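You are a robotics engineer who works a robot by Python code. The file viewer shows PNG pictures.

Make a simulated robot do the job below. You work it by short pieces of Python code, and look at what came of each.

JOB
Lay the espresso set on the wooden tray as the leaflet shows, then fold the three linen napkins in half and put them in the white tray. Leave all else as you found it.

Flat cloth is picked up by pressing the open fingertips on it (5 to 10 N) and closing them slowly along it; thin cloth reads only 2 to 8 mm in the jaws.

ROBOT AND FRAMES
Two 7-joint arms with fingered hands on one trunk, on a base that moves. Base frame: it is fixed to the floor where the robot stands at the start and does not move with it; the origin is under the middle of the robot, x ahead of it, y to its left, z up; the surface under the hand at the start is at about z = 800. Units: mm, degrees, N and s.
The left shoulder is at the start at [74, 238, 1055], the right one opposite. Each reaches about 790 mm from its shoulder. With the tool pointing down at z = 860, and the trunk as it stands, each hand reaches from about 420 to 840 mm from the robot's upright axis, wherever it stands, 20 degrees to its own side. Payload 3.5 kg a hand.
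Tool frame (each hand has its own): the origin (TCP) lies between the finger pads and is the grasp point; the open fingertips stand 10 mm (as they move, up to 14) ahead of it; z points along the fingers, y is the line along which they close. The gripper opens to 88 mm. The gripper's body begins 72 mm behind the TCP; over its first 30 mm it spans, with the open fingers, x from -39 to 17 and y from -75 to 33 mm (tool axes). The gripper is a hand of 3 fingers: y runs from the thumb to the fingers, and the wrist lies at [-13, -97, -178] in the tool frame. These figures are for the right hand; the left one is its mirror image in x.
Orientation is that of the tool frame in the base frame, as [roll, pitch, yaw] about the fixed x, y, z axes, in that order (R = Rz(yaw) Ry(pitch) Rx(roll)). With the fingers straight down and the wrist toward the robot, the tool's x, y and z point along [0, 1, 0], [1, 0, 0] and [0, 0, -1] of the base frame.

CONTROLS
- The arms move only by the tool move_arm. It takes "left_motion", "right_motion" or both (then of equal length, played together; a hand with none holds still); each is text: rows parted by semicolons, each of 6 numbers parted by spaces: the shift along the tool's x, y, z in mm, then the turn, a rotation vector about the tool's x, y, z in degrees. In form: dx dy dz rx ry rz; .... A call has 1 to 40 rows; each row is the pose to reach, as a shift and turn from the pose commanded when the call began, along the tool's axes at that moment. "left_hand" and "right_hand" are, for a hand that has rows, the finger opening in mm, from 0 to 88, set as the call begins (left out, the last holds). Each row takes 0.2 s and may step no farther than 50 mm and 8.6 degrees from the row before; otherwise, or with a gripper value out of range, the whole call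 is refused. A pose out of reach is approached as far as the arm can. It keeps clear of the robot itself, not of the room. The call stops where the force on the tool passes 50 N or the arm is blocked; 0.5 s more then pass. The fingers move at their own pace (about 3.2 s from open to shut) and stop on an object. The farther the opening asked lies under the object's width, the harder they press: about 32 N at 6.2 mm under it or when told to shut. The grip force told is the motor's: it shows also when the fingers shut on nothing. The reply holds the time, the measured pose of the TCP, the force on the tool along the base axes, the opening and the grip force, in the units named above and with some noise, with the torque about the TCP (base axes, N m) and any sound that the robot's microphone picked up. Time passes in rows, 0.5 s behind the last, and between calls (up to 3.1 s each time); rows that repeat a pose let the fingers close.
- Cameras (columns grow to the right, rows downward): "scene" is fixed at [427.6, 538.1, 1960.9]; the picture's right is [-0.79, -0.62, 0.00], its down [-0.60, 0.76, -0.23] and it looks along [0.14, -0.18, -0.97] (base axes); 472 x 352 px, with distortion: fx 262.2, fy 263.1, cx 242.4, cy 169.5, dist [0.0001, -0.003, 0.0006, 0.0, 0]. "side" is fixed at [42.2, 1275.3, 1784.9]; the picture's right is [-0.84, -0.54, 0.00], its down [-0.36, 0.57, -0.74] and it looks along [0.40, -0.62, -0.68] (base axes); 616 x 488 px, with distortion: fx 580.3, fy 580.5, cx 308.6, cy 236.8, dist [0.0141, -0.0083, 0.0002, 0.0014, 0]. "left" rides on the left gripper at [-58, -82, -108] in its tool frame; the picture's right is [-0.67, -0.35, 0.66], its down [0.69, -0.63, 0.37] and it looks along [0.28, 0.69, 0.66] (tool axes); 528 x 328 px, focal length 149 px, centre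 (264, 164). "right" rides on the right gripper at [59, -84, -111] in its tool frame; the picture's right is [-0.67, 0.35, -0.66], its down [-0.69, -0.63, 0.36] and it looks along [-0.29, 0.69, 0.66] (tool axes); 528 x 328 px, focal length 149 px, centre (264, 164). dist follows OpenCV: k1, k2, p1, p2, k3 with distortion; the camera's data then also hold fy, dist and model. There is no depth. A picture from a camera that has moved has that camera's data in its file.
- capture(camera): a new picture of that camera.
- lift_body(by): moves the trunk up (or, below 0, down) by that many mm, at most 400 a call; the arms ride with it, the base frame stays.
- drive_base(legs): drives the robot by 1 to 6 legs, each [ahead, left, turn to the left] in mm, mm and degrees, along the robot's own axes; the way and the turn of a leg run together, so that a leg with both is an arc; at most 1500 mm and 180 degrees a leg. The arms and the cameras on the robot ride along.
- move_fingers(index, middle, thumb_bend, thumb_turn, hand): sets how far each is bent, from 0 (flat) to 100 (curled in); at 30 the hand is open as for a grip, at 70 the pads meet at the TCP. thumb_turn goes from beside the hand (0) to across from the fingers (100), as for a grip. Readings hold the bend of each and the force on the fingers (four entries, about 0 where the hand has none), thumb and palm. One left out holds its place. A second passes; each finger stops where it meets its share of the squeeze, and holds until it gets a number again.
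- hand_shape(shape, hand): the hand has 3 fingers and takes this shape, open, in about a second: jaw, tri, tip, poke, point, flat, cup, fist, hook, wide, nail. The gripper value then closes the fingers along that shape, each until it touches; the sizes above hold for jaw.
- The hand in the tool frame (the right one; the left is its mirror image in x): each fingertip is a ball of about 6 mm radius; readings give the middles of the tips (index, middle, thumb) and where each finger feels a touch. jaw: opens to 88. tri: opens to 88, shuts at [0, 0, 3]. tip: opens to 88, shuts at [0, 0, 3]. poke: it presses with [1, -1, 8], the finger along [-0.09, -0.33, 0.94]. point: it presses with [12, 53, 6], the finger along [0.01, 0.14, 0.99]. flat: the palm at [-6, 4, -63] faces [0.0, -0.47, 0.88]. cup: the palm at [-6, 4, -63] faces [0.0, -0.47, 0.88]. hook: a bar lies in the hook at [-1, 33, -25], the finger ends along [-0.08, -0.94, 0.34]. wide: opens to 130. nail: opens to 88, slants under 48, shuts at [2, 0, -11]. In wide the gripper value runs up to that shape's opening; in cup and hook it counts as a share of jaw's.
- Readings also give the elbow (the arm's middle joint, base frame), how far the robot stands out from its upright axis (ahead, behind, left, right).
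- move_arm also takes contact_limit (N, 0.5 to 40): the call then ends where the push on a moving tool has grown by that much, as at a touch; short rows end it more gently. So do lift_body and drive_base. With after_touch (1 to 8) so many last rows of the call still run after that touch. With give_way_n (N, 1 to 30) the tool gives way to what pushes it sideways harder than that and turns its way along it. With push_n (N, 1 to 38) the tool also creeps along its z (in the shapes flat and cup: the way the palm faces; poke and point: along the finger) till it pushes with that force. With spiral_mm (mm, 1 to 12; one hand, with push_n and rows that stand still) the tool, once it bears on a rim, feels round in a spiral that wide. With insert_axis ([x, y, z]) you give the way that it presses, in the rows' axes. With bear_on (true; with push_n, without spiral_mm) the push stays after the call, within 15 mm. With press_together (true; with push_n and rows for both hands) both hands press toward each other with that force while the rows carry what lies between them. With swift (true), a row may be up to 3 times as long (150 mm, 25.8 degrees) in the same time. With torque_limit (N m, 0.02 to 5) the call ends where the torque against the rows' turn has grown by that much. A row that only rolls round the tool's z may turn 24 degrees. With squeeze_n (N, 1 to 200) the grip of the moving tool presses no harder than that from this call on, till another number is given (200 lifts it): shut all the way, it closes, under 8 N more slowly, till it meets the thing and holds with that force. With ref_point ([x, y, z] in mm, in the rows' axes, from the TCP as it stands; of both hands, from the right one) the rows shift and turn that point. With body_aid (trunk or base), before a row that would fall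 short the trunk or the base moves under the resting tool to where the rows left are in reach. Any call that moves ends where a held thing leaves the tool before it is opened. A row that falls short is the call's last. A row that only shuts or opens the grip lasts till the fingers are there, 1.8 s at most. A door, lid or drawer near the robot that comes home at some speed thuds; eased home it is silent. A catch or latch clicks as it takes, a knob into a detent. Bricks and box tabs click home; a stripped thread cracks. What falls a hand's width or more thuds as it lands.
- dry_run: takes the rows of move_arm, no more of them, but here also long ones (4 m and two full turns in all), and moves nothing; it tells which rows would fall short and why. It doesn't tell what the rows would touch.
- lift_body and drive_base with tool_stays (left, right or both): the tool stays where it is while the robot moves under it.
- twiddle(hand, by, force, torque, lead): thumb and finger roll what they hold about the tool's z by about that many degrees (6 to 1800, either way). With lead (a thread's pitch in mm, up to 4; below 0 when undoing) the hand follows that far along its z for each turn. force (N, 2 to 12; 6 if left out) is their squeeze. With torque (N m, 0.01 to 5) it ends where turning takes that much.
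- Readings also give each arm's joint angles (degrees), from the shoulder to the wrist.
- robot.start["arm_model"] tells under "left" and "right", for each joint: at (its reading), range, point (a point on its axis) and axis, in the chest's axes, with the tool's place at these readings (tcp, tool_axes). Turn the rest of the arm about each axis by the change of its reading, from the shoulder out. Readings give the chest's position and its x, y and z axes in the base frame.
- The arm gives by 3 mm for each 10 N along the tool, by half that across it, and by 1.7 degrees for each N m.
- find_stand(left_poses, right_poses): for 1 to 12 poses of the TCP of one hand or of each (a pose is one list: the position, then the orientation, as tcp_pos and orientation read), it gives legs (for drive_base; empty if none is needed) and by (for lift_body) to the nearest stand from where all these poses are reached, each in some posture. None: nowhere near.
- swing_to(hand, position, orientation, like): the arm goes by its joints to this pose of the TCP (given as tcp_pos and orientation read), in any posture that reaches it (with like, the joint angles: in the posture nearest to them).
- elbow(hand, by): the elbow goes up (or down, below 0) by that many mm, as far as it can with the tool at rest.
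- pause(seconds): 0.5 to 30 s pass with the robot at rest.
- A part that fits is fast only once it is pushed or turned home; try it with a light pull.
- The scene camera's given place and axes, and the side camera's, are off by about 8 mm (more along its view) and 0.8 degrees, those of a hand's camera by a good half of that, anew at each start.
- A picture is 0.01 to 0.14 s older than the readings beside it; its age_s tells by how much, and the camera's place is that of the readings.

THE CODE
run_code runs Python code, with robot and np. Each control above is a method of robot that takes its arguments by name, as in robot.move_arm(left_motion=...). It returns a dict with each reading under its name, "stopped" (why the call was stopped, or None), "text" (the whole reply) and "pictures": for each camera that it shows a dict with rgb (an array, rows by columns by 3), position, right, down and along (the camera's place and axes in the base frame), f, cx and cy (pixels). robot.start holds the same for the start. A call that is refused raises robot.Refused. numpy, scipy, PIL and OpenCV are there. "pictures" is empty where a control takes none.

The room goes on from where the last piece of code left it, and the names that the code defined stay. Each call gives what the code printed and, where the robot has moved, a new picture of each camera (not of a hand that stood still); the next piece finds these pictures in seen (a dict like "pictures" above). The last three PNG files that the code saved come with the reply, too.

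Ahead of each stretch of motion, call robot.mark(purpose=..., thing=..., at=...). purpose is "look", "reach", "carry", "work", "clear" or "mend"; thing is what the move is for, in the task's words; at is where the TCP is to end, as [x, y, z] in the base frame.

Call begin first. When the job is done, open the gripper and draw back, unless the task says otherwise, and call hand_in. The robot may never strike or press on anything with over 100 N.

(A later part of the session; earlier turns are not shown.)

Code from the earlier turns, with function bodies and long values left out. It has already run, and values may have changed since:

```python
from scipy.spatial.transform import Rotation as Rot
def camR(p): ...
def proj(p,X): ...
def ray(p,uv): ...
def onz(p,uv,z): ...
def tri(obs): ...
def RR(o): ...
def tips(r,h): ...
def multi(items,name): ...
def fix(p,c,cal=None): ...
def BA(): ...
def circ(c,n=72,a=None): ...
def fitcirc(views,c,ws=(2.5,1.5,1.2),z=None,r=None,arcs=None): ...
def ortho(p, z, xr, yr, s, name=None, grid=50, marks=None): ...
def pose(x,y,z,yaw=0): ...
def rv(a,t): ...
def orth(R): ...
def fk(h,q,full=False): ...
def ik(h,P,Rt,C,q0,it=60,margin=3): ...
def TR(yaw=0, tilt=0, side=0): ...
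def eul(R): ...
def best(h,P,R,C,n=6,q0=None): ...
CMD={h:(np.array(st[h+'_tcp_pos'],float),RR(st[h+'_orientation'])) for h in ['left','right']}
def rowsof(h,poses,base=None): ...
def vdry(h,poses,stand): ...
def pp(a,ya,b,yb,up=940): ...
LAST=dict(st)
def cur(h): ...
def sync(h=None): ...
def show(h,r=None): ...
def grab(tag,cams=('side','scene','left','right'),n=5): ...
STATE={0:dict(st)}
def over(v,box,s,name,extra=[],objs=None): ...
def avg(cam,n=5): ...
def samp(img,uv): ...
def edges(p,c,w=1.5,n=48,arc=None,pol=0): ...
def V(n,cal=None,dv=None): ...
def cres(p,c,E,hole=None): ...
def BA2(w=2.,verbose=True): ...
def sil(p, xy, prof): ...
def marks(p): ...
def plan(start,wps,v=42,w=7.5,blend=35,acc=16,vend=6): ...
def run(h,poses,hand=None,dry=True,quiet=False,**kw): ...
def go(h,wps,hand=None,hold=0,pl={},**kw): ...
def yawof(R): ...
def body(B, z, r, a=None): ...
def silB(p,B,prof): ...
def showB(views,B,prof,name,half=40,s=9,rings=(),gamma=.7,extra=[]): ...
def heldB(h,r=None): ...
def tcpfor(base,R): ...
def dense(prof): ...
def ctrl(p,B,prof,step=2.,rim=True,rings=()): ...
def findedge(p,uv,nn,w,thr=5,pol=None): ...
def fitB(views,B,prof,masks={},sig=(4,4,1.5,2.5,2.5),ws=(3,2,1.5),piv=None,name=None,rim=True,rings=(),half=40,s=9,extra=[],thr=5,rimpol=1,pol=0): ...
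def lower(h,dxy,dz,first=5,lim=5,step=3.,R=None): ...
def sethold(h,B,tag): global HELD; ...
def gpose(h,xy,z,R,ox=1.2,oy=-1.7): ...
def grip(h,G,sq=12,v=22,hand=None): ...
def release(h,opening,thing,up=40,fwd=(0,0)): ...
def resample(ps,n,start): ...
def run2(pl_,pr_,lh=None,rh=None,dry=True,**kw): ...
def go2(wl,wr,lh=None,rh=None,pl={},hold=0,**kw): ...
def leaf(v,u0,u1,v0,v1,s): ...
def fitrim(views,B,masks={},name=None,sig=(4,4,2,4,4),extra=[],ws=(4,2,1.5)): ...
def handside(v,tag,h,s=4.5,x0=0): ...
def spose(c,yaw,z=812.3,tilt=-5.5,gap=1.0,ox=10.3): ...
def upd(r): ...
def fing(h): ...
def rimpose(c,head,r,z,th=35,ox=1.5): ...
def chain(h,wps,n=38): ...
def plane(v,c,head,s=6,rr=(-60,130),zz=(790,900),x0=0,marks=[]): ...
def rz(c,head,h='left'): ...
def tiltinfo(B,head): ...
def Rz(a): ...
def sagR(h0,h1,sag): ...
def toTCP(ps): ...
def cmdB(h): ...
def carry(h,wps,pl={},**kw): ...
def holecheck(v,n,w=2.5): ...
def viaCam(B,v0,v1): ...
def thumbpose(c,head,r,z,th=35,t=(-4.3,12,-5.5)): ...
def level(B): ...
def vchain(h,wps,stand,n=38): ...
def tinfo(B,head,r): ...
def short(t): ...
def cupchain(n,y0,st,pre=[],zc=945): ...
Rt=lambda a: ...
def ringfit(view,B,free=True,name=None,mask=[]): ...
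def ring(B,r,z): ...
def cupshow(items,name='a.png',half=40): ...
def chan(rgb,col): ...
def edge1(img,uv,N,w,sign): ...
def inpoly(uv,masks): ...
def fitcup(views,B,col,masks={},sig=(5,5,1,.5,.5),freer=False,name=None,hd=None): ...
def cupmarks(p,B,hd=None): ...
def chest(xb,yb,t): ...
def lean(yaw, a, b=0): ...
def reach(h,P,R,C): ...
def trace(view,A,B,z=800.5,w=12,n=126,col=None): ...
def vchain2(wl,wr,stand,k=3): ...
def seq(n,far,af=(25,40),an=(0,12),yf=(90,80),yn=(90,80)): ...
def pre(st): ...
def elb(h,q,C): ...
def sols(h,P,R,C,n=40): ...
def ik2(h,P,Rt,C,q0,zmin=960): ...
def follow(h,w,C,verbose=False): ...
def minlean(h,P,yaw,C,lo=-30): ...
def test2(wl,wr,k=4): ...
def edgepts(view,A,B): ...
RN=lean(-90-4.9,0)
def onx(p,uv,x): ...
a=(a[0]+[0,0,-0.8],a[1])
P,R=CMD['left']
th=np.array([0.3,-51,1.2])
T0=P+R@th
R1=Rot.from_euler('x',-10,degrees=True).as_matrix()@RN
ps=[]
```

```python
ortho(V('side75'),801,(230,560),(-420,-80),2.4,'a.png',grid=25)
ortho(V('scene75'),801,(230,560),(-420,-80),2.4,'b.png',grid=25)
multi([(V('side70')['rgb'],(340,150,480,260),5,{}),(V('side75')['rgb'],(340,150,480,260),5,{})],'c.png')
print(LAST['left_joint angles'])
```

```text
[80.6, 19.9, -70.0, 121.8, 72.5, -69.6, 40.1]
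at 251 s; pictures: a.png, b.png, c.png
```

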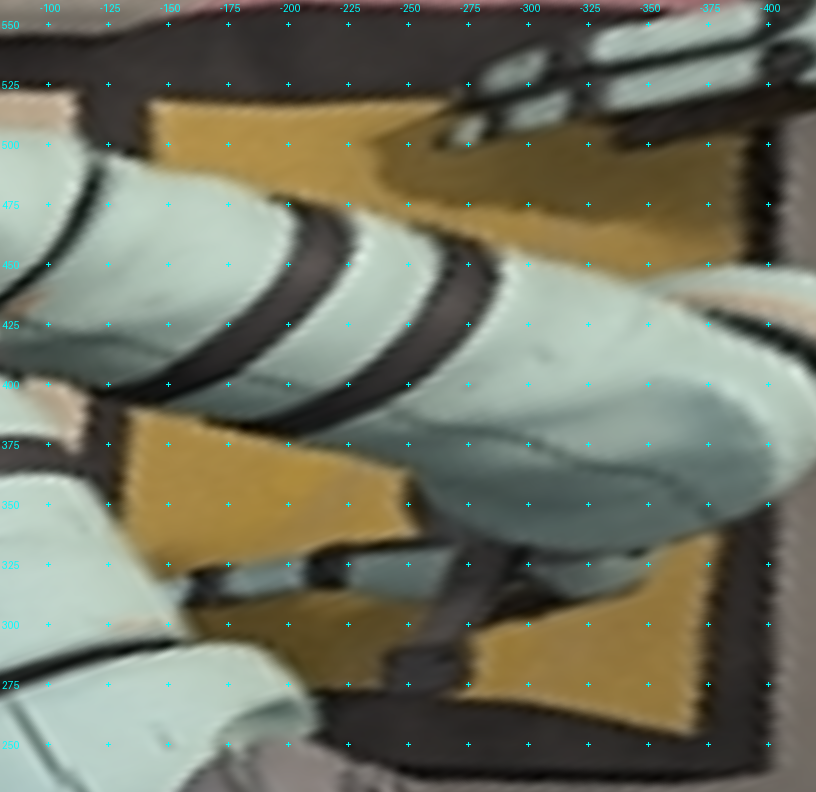

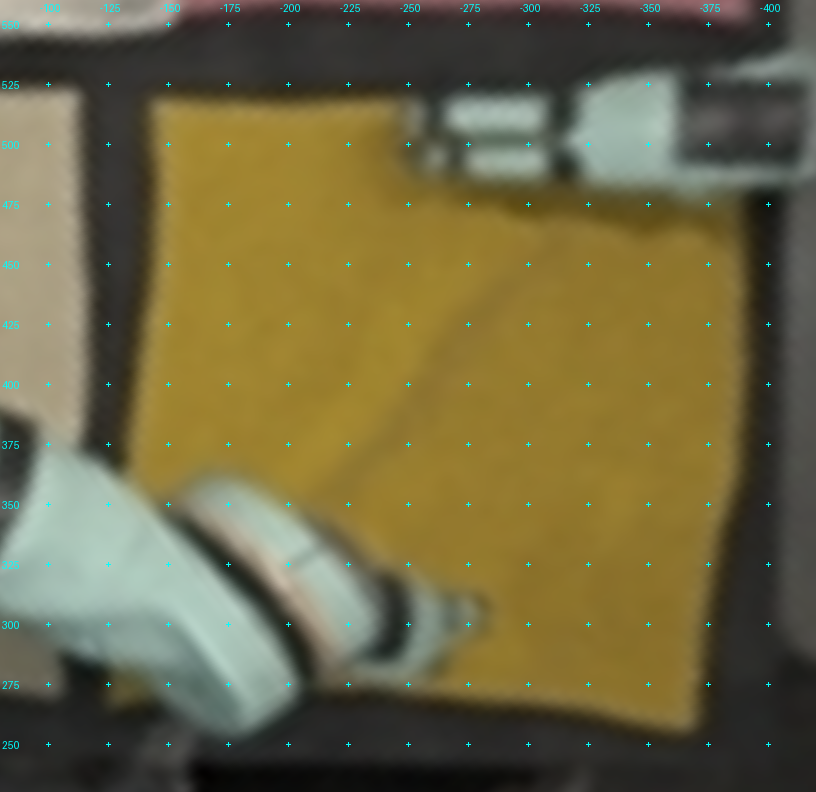

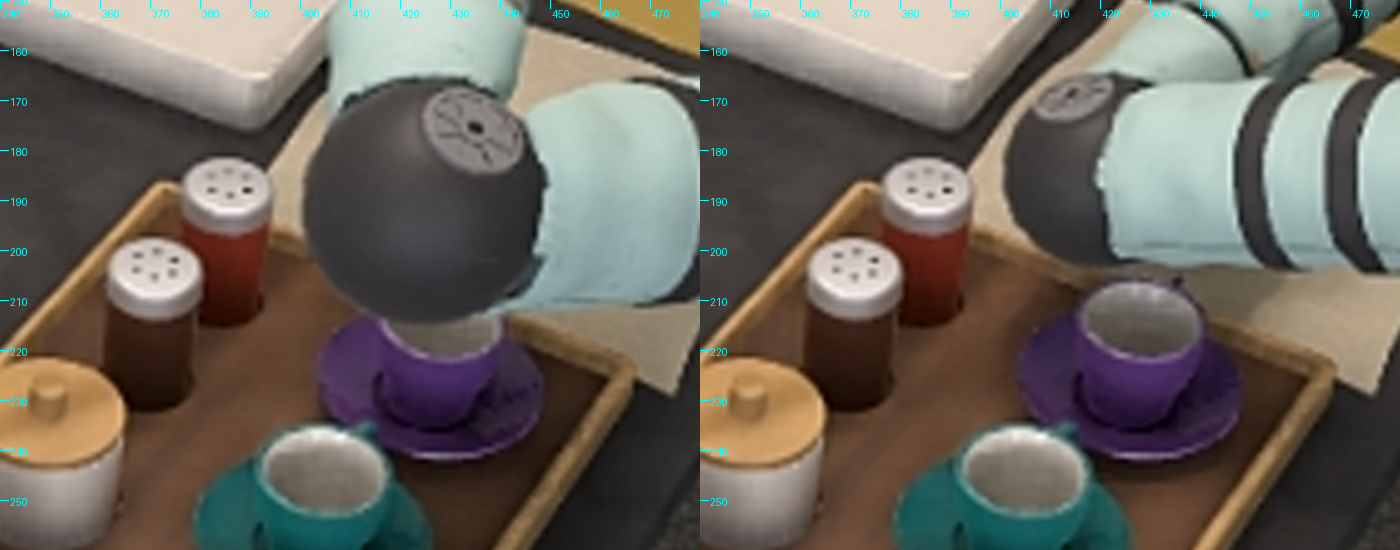

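```python
r=upd(robot.elbow(hand='left',by=100)); print(r['stopped']); sync(); show('left')
N=np.array([302,-252.]); F=np.array([487,-269.5])
RN=Rz(-5.4)@lean(-90,0,-1.3); RF=Rz(-5.4)@lean(90,0,0.3)
robot.mark(purpose='reach',thing='yellow linen napkin',at=[487,-270,810])
Pl,Rl=CMD['left']
go2([(Pl+[0,-6,16],Rl),(np.r_[N,828],RN),(np.r_[N,814],RN)],[(np.r_[F,825],RF),(np.r_[F,813],RF)],56,56,pl=dict(v=14,acc=8,blend=12,vend=4),squeeze_n=6)
T_hover=(LAST['left_force'],LAST['left_torque'],LAST['right_force'],LAST['right_torque']); print(T_hover)
a=(np.r_[N,811],RN); b=(np.r_[F,811],RF)
r=run2([a]*5,[b]*5,push_n=7.5)
fing('left'); fing('right'); print(LAST['left_torque'],LAST['right_torque'])
```

```text
None
left t 252.4 pos [304.9, -187.8, 815.2] ori [171.4, -0.7, -4.8] F [0.7, 5.1, 6.9] gap 81.8 gF 0.0 elbow [434.0, 194.0, 1024.0] stop None
left t 255.2 pos [302.5, -254.6, 812.7] ori [177.5, 0.0, -5.3] F [0.2, 2.0, -0.4] gap 58.3 gF 0.0 elbow [423.0, 111.0, 1053.0] stop None
right t 255.2 pos [487.4, -270.4, 813.1] ori [179.6, -0.2, 174.4] F [0.1, -1.5, 1.4] gap 55.8 gF 0.0 elbow [260.0, -542.0, 1019.0] stop None
([0.2, 2.0, -0.4], [-0.3, -0.02, 0.09], [0.1, -1.5, 1.4], [0.14, 0.1, -0.02])
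left t 256.6 pos [301.5, -253.8, 811.2] ori [177.9, -0.1, -5.3] F [1.3, 3.1, 6.9] gap 50.3 gF 0.9 elbow [422.0, 109.0, 1053.0] stop None
right t 256.6 pos [486.9, -269.3, 810.1] ori [179.6, -0.1, 174.4] F [0.5, -1.5, 8.0] gap 56.1 gF 0.1 elbow [260.0, -541.0, 1017.0] stop None
   ['left_mean force: [1.49, 2.5, 8.95]', 'right_mean force: [0.43, -1.21, 5.75]']
 tips [[-5.1, 28.8, 4.4], [9.0, 28.3, 4.5], [-0.9, -33.6, 1.9]] bend [49.0, 49.0, 45.0, 100.0] f [0.0, 0.1, 0.1, 0.0, 0.1, 0.0] touch None
 tips [[5.3, 33.2, 3.1], [-8.9, 33.4, 2.9], [0.2, -35.5, 2.2]] bend [44.0, 45.0, 44.0, 99.0] f [0.0, 0.1, 0.1, 0.0, 0.0, 0.1] touch None
[0.22, 0.0, 0.01] [0.26, -0.01, 0.04]
at 257 s; pictures: scene, right, left, side
```

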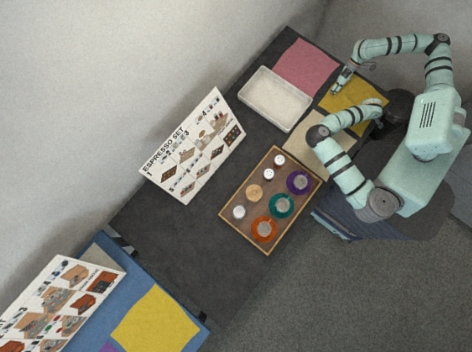

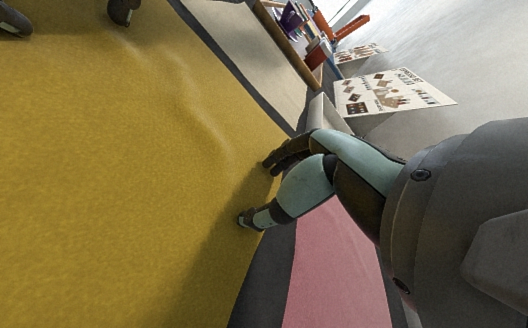

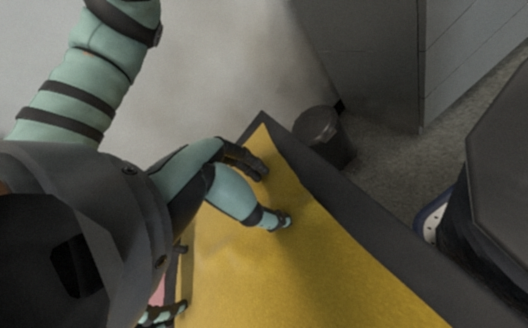

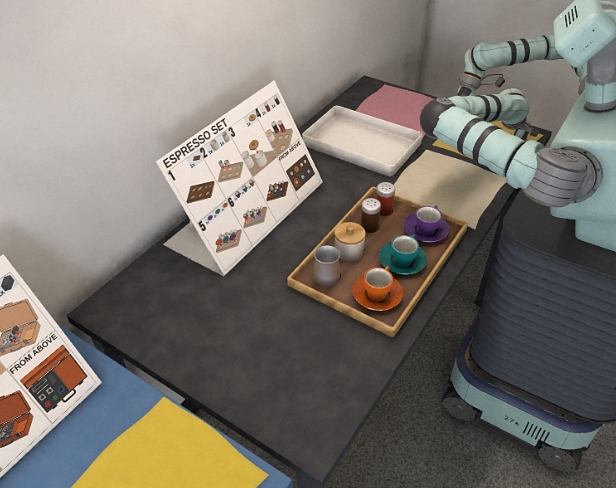

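```python
sync(); a=CMD['left']; b=CMD['right']
robot.mark(purpose='work',thing='yellow linen napkin',at=[487,-270,810])
r=run2([a]*3,[b]*3,14,14,dry=False,push_n=7.5,squeeze_n=6)
fing('left'); fing('right'); print(tips(LAST,'left'),tips(LAST,'right'))
grab(76)
def look2(tag,name='a.png'):
    multi([(V('L%d'%tag)['rgb'],(190,100,350,260),5,dict(gamma=.6)),(V('R%d'%tag)['rgb'],(178,100,338,260),5,dict(gamma=.9))],name)
look2(76)
ortho(V('scene76'),801,(230,560),(-420,-80),2.4,'b.png',grid=25)
```

```text
left t 257.8 pos [301.8, -254.6, 811.0] ori [178.1, 0.0, -5.3] F [-0.5, -1.7, 1.0] gap 31.5 gF 5.1 elbow [422.0, 109.0, 1054.0] stop stopped in row 1 (left hand): the held thing left the tool; the commanded pose is now the measured one
right t 257.8 pos [487.2, -270.5, 809.9] ori [179.6, -0.2, 174.4] F [0.2, -1.4, 0.7] gap 31.6 gF 5.7 elbow [260.0, -542.0, 1017.0] stop stopped in row 1 (left hand): the held thing left the tool; the commanded pose is now the measured one
   ['stopped in row 1 (left hand): the held thing left the tool; the commanded pose is now the measured one']
 tips [[-5.2, 16.2, 3.8], [9.1, 16.3, 5.1], [-0.3, -28.9, 1.9]] bend [61.0, 59.0, 50.0, 100.0] f [0.0, 0.0, 0.0, 0.0, 0.1, 0.0] touch None
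 tips [[5.2, 15.4, 1.7], [-9.2, 21.6, 1.1], [1.2, -19.1, 2.4]] bend [62.0, 56.0, 56.0, 100.0] f [0.0, 0.0, 0.1, 0.1, 0.0, 0.0] touch None
[[ 295.1 -270.4  807.7]
 [ 309.3 -271.8  806.4]
 [ 304.2 -225.9  808.1]] [[ 483.5 -254.7  808.3]
 [ 498.5 -249.9  808.9]
 [ 484.1 -289.4  807.4]]
at 259 s; pictures: scene, right, left, side, a.png, b.png
```

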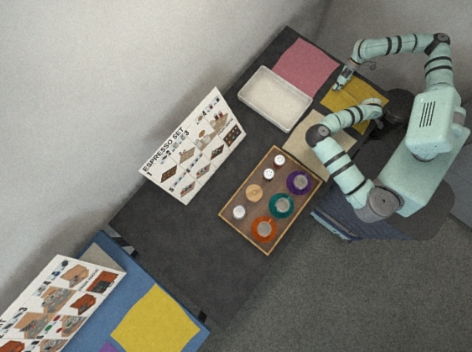

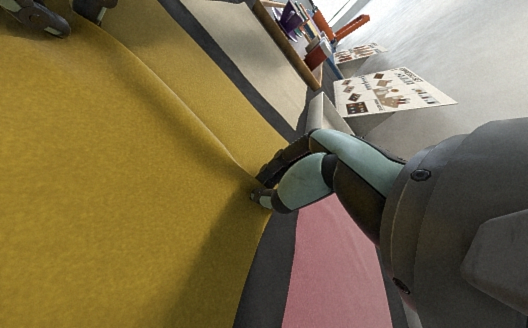

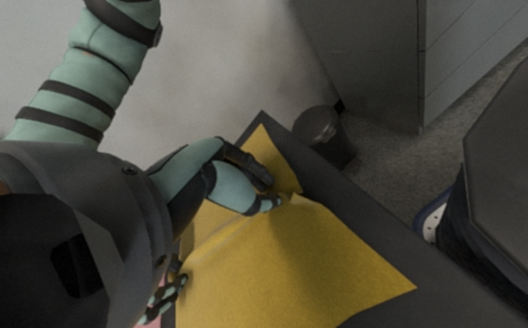

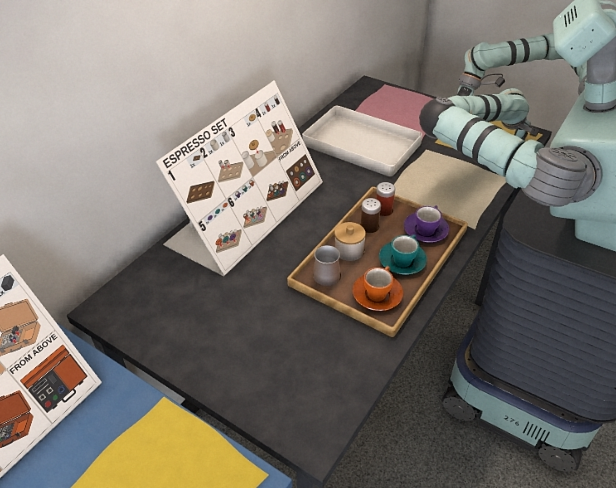

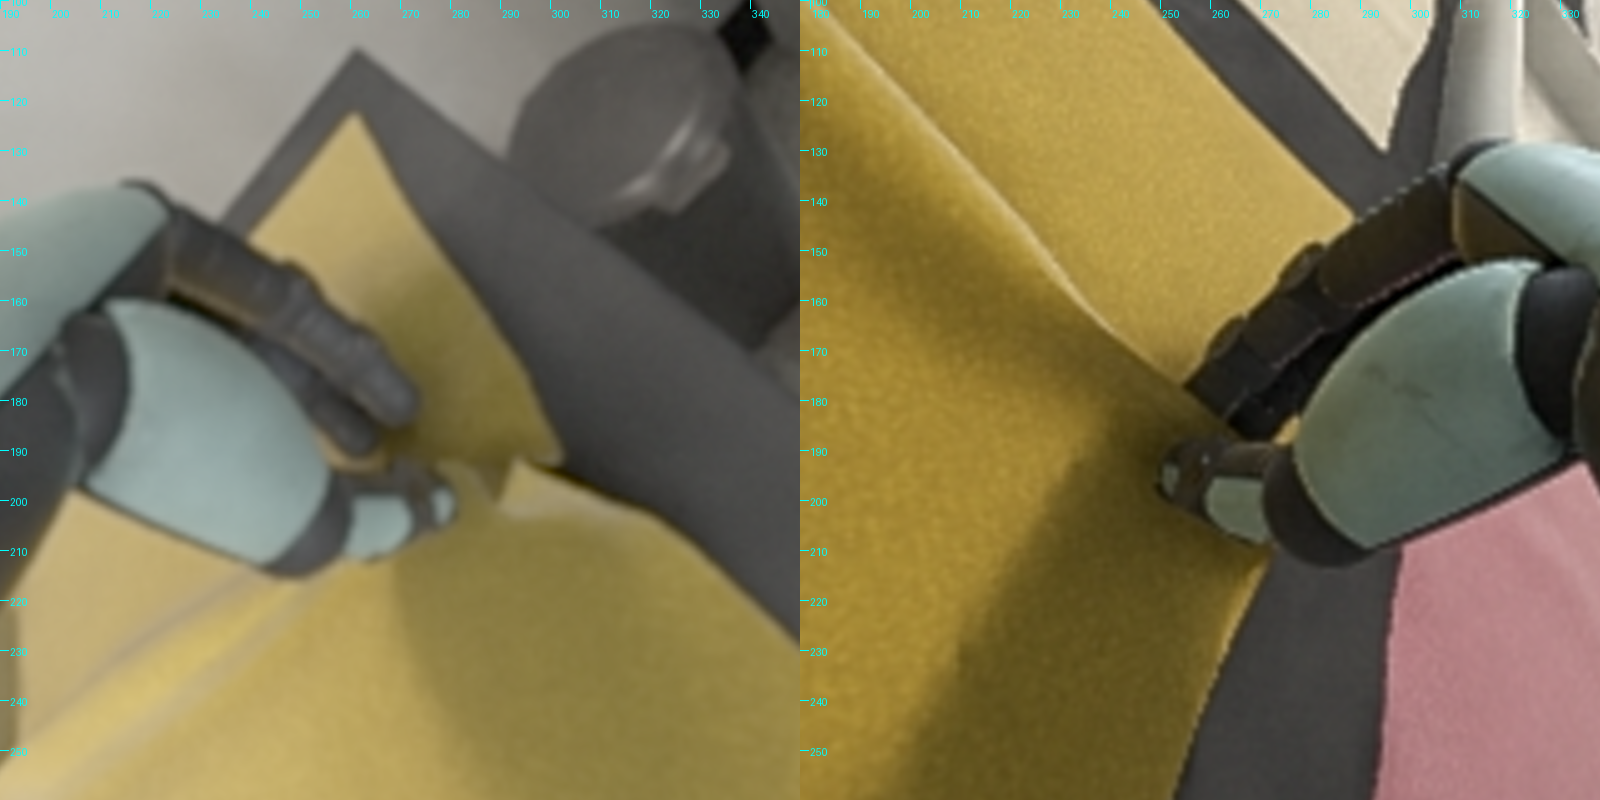

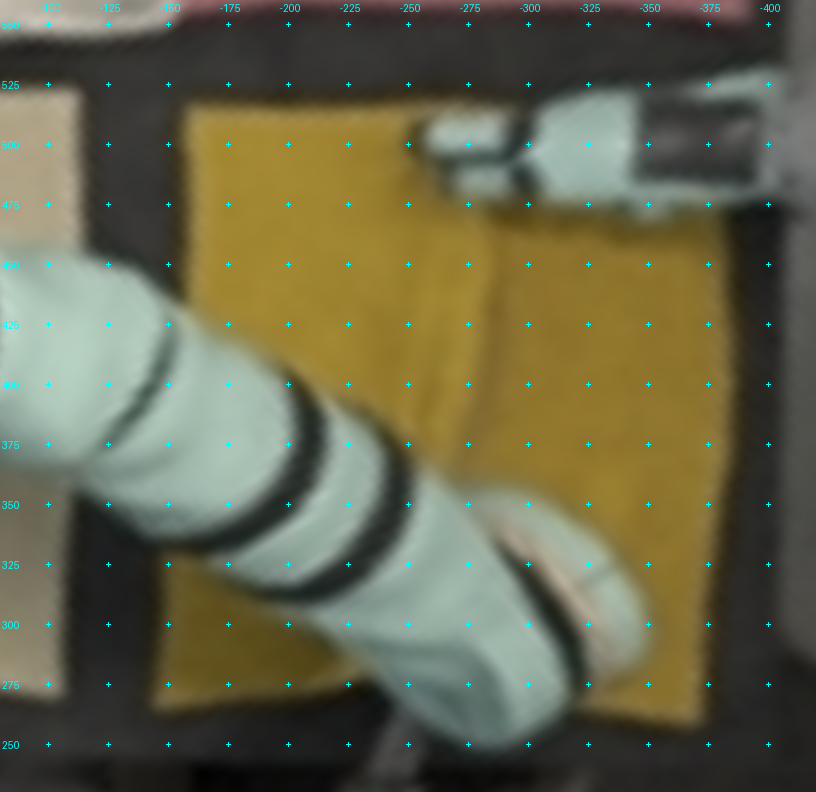

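```python
multi([(V('L76')['rgb'],(235,160,335,240),8,dict(gamma=.55,marks=[proj(V('L76'),t[None]) for t in tips(LAST,'left')])),(V('R76')['rgb'],(30,0,160,104),800/130,dict(gamma=.7,marks=[proj(V('R76'),t[None]) for t in tips(LAST,'left')]))],'a.png')
ortho(V('L76'),801,(230,520),(-420,-120),3,'b.png',grid=25,marks=[t[None] for t in tips(LAST,'left')])
ortho(V('R76'),801,(230,520),(-420,-120),3,'c.png',grid=25,marks=[t[None] for t in tips(LAST,'left')])
print(r['text'])
```

```text
clock: 257.8
left_tcp_pos: [301.8, -254.6, 811.0]
left_orientation: [178.1, 0.0, -5.3]
left_force: [-0.5, -1.7, 1.0]
left_torque: [0.13, -0.03, 0.0]
left_finger_gap: 31.5
left_finger_force: 5.1
left_shape: wide
left_bend: [61.0, 59.0, 50.0, 100.0]
left_finger forces: [0.0, 0.0, 0.0, 0.0, 0.1, 0.0]
left_fingertips: [[-5.2, 16.2, 3.8], [9.1, 16.3, 5.1], [-0.3, -28.9, 1.9]]
left_joint angles: [109.9, 10.4, -86.4, 105.1, 79.6, -49.0, 46.1]
left_elbow: [422.0, 109.0, 1054.0]
right_tcp_pos: [487.2, -270.5, 809.9]
right_orientation: [179.6, -0.2, 174.4]
right_force: [0.2, -1.4, 0.7]
right_torque: [0.03, 0.18, -0.06]
right_finger_gap: 31.6
right_finger_force: 5.7
right_shape: jaw
right_bend: [62.0, 56.0, 56.0, 100.0]
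right_finger forces: [0.0, 0.0, 0.1, 0.1, 0.0, 0.0]
right_fingertips: [[5.2, 15.4, 1.7], [-9.2, 21.6, 1.1], [1.2, -19.1, 2.4]]
right_joint angles: [55.7, 82.1, -43.8, 112.4, 131.0, -68.8, -31.2]
right_elbow: [260.0, -542.0, 1017.0]
left joints allow a turn about the tool's z of: [70.0, -50.0]
right joints allow a turn about the tool's z of: [120.0, -80.0]
trunk travel left (down, up): [-130.0, 324.0]
robot x, y, heading: [20.9, -34.8, -0.0]
stands out: [530.0, 260.0, 310.0, 580.0]
chest position: [74.9, -35.0, 1044.2]
chest axes: [[0.9608, 0.0028, -0.2771], [-0.0023, 1.0, 0.0023], [0.2771, -0.0016, 0.9608]]
stopped in row 1 (left hand): the held thing left the tool; the commanded pose is now the measured one
at 259 s; pictures: a.png, b.png, c.png
```

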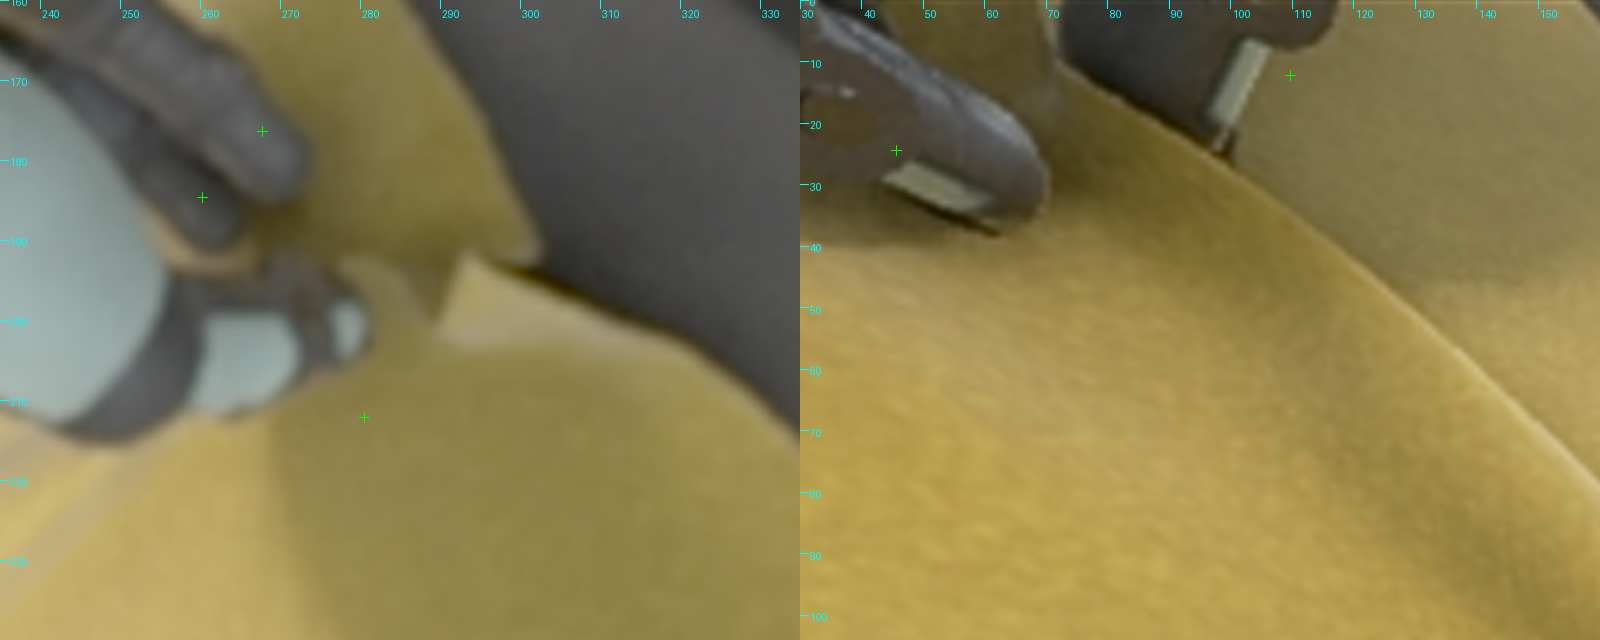

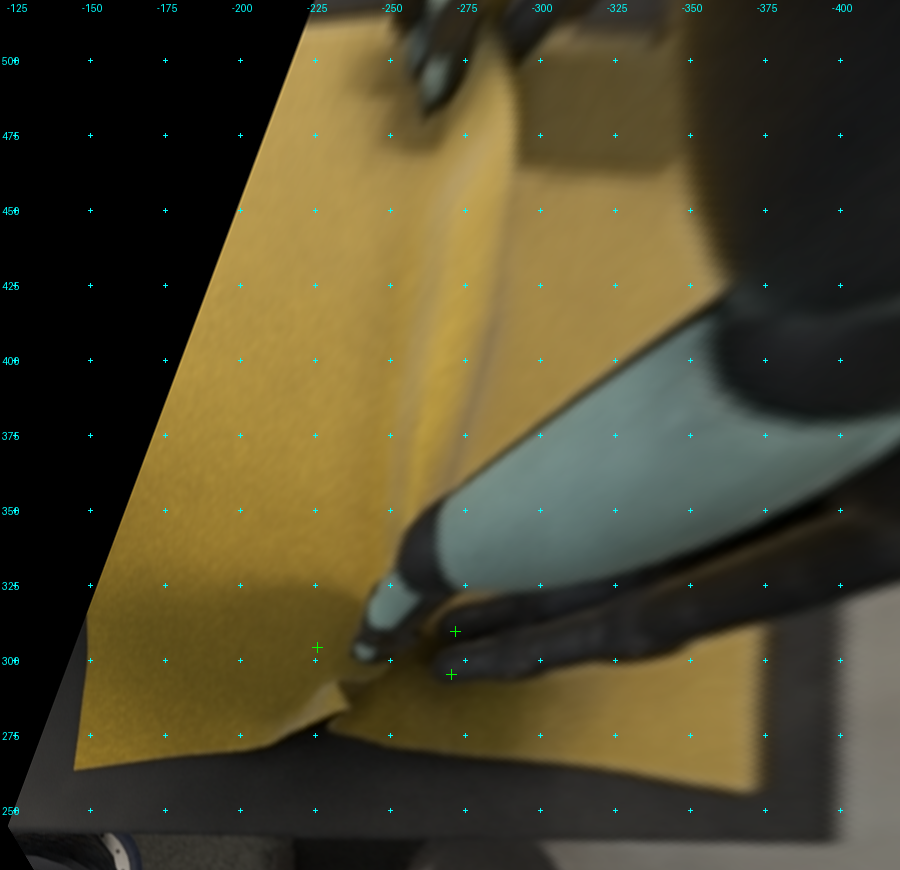

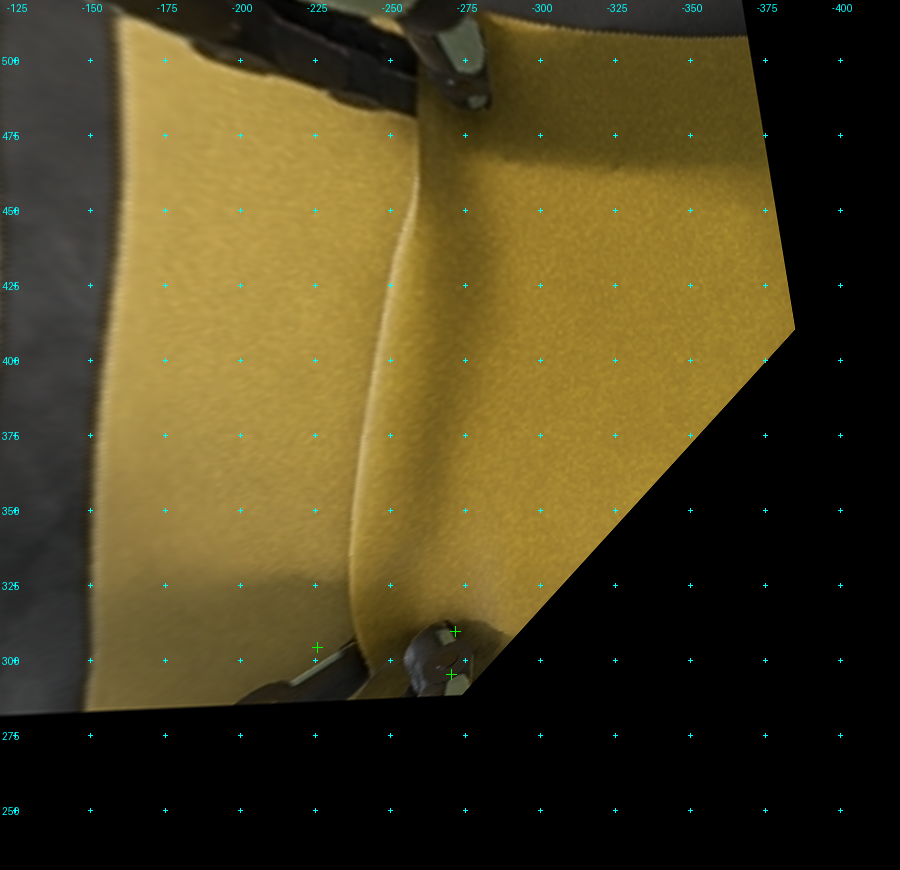

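```python
r=robot.capture(camera='left'); print(r['text'])
```

```text
taken
at 259 s; pictures: none, as the robot has not moved
```

```python
sync(); robot.mark(purpose='mend',thing='yellow linen napkin',at=[302,-262,810])
RN=Rz(-5.4)@lean(-90,0,-0.5); N=np.array([302,-261.5])
b=CMD['right']
r=run2([(np.r_[302,-257,813.5],RN),(np.r_[N,813.5],RN),(np.r_[N,813.5],RN),(np.r_[N,812],RN)],[b]*4,34,None,squeeze_n=12)
fing('left'); fing('right'); print(tips(LAST,'left'),tips(LAST,'right'),LAST['left_torque'],LAST['right_torque'])
a=(np.r_[N,810.5],RN)
r=run2([a]*4,[b]*4,push_n=9)
fing('left'); fing('right'); print(tips(LAST,'left'),tips(LAST,'right'),LAST['left_torque'],LAST['right_torque'])
grab(77); look2(77)
ortho(V('L77'),801,(230,520),(-420,-120),3,'b.png',grid=25,marks=[t[None] for t in tips(LAST,'left')])
```

```text
left t 260.8 pos [302.2, -260.4, 812.0] ori [179.5, 0.0, -5.3] F [-0.9, 0.5, -0.1] gap 33.8 gF 0.1 elbow [419.0, 99.0, 1059.0] stop None
right t 260.8 pos [487.2, -269.6, 810.7] ori [179.7, -0.2, 174.4] F [0.7, -0.3, 1.7] gap 14.5 gF 0.1 elbow [260.0, -541.0, 1018.0] stop None
 tips [[-4.8, 23.2, 3.3], [8.6, 22.2, 3.9], [-0.2, -24.2, 2.6]] bend [54.0, 54.0, 55.0, 100.0] f [0.0, 0.1, 0.0, 0.0, 0.1, 0.0] touch None
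 tips [[4.5, 12.8, 3.0], [-9.2, 12.7, 2.8], [0.2, -13.6, 3.2]] bend [63.0, 63.0, 64.0, 100.0] f [0.1, 0.0, 0.0, 0.1, 0.0, 0.0] touch None
[[ 295.3 -283.1  808.9]
 [ 308.7 -283.3  808.3]
 [ 304.2 -236.3  809.2]] [[ 484.  -256.4  807.8]
 [ 497.6 -257.8  807.9]
 [ 485.7 -283.1  807.4]] [-0.09, -0.14, 0.06] [0.09, 0.11, 0.02]
left t 261.9 pos [301.2, -261.0, 810.7] ori [179.6, -0.1, -5.3] F [0.3, 1.1, 11.7] gap 33.8 gF 0.2 elbow [418.0, 98.0, 1058.0] stop None
right t 261.9 pos [487.1, -269.2, 810.2] ori [179.7, -0.1, 174.3] F [0.3, -1.0, 8.2] gap 15.6 gF 0.1 elbow [261.0, -541.0, 1017.0] stop None
   ['left_mean force: [0.98, 0.98, 11.72]', 'right_mean force: [0.42, -1.24, 8.02]', 'right_touch: [-, -, [3.4, -17.3, 10.2]]']
 tips [[-4.8, 23.2, 3.3], [8.6, 23.1, 2.0], [0.8, -23.9, 3.1]] bend [54.0, 54.0, 55.0, 100.0] f [0.0, 0.1, 0.1, 0.0, 0.1, 0.1] touch None
 tips [[4.5, 12.8, 3.0], [-9.1, 12.9, 3.0], [0.2, -13.9, 2.0]] bend [64.0, 64.0, 63.0, 100.0] f [0.0, 0.0, 0.1, 0.1, 0.8, 0.0] touch [None, None, [3.4, -17.3, 10.2]]
[[ 294.3 -283.7  807.6]
 [ 307.6 -284.8  808.9]
 [ 304.2 -237.3  807.4]] [[ 483.9 -256.   807.3]
 [ 497.4 -257.3  807.3]
 [ 485.5 -283.   808.1]] [0.25, -0.19, 0.02] [0.22, -0.01, -0.05]
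at 262 s; pictures: scene, right, left, side, a.png, b.png
```

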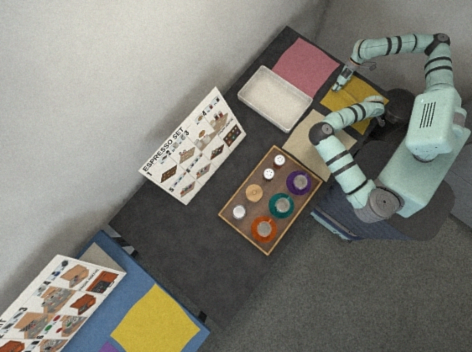

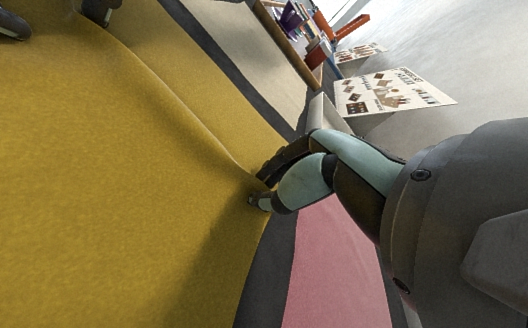

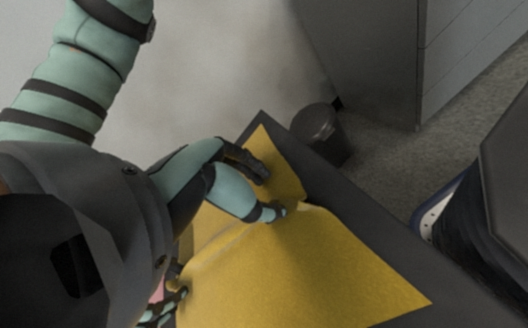

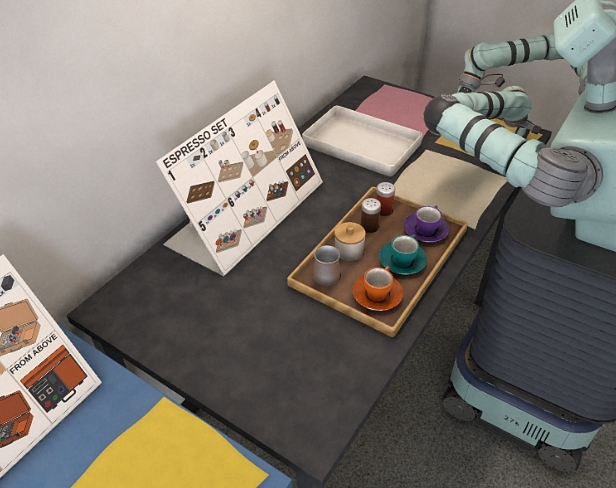

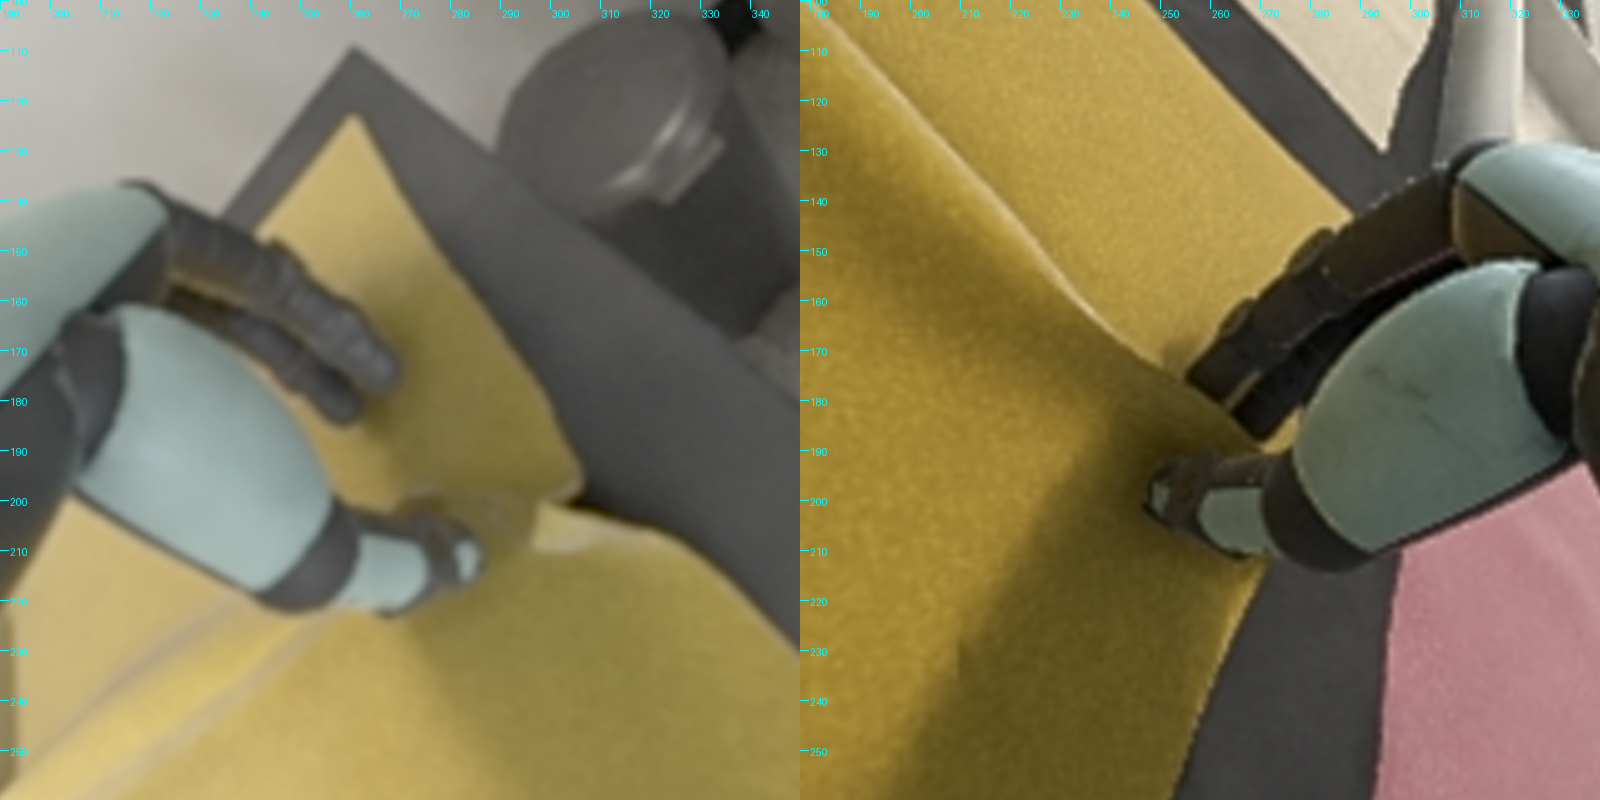

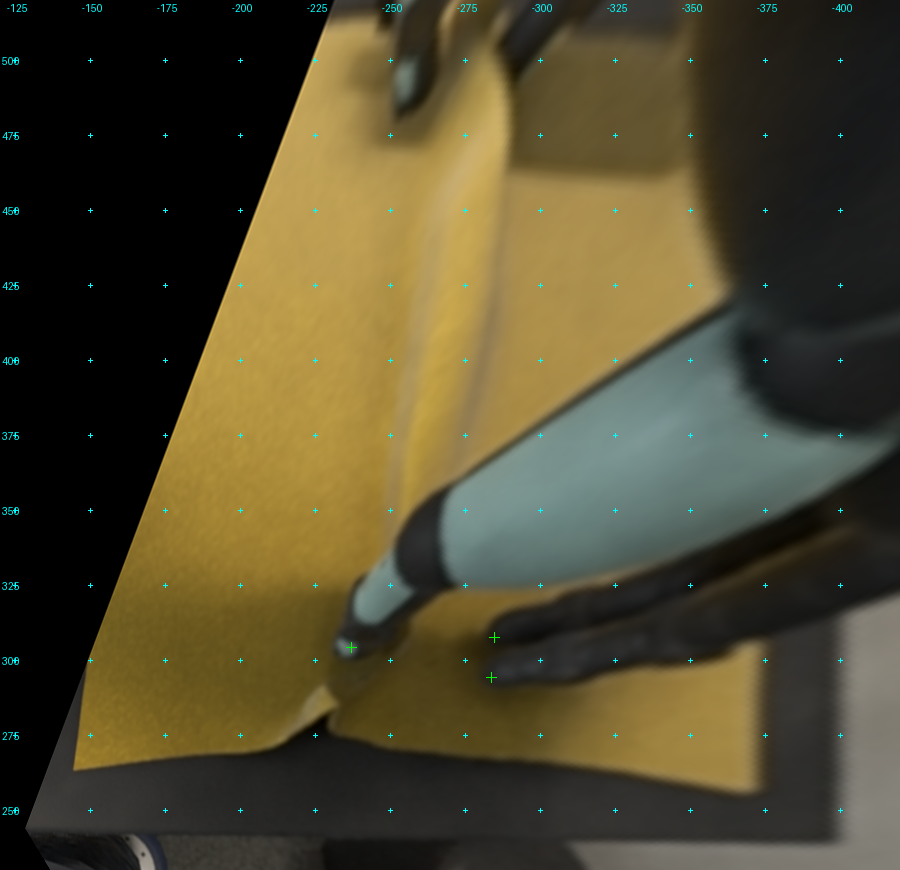

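```python
sync(); robot.mark(purpose='work',thing='yellow linen napkin',at=[487,-270,810])
a=(CMD['left'][0],Rot.from_euler('x',1.3,degrees=True).as_matrix()@CMD['left'][1]); b=CMD['right']
r=run2([a]*2,[b]*2,push_n=9,dry=False); print(LAST['left_torque'],LAST['right_torque'])
a=CMD['left']; b=CMD['right']
r=run2([a]*2,[b]*2,2,2,dry=False,push_n=8,squeeze_n=12)
fing('left'); fing('right'); print(tips(LAST,'left'),tips(LAST,'right'),LAST['left_torque'],LAST['right_torque'])
grab(78); look2(78)
ortho(V('L78'),801,(230,520),(-420,-120),3,'b.png',grid=25,marks=[t[None] for t in tips(LAST,'left')])
ortho(V('scene78'),801,(230,560),(-420,-80),2.4,'c.png',grid=25)
```

```text
left t 262.8 pos [301.4, -261.1, 810.6] ori [-179.7, -0.1, -5.3] F [0.5, 1.2, 9.6] gap 34.0 gF 0.1 elbow [417.0, 95.0, 1060.0] stop None
right t 262.8 pos [487.7, -269.4, 810.8] ori [179.5, 0.0, 174.3] F [1.3, 0.1, 10.7] gap 11.2 gF 0.1 elbow [260.0, -541.0, 1017.0] stop None
   ['right_touch: [-, -, [3.4, -15.4, 11.7]]']
[-0.17, -0.11, 0.05] [0.25, -0.01, -0.02]
left t 265.4 pos [301.1, -261.9, 810.0] ori [-179.7, -0.2, -5.3] F [-1.0, -5.3, 11.2] gap 5.8 gF 12.4 elbow [417.0, 96.0, 1059.0] stop None
right t 265.4 pos [486.6, -270.0, 810.3] ori [179.7, -0.1, 174.3] F [-0.7, -1.6, 9.9] gap 0.5 gF 1.0 elbow [261.0, -541.0, 1017.0] stop None
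   ['left_mean force: [-0.78, -1.82, 10.29]', 'right_mean force: [-1.3, -2.94, 8.74]']
 tips [[-5.8, 4.6, 1.6], [8.9, 3.5, 3.7], [-1.4, -7.2, 1.2]] bend [71.0, 71.0, 66.0, 100.0] f [0.0, 0.1, 0.0, 0.0, 0.1, 0.0] touch None
 tips [[5.6, 5.0, 3.2], [-8.8, 5.0, 3.3], [-0.6, -7.2, 2.3]] bend [70.0, 70.0, 69.0, 100.0] f [0.0, 0.0, 0.0, 0.0, 0.1, 0.0] touch None
[[ 294.9 -265.9  808.4]
 [ 309.7 -266.2  806.3]
 [ 300.4 -254.6  808.8]] [[ 481.5 -264.5  807.1]
 [ 495.8 -265.9  807. ]
 [ 486.5 -277.2  808. ]] [-0.04, -0.24, 0.06] [0.13, 0.06, -0.11]
at 266 s; pictures: scene, right, left, side, a.png, b.png, c.png
```

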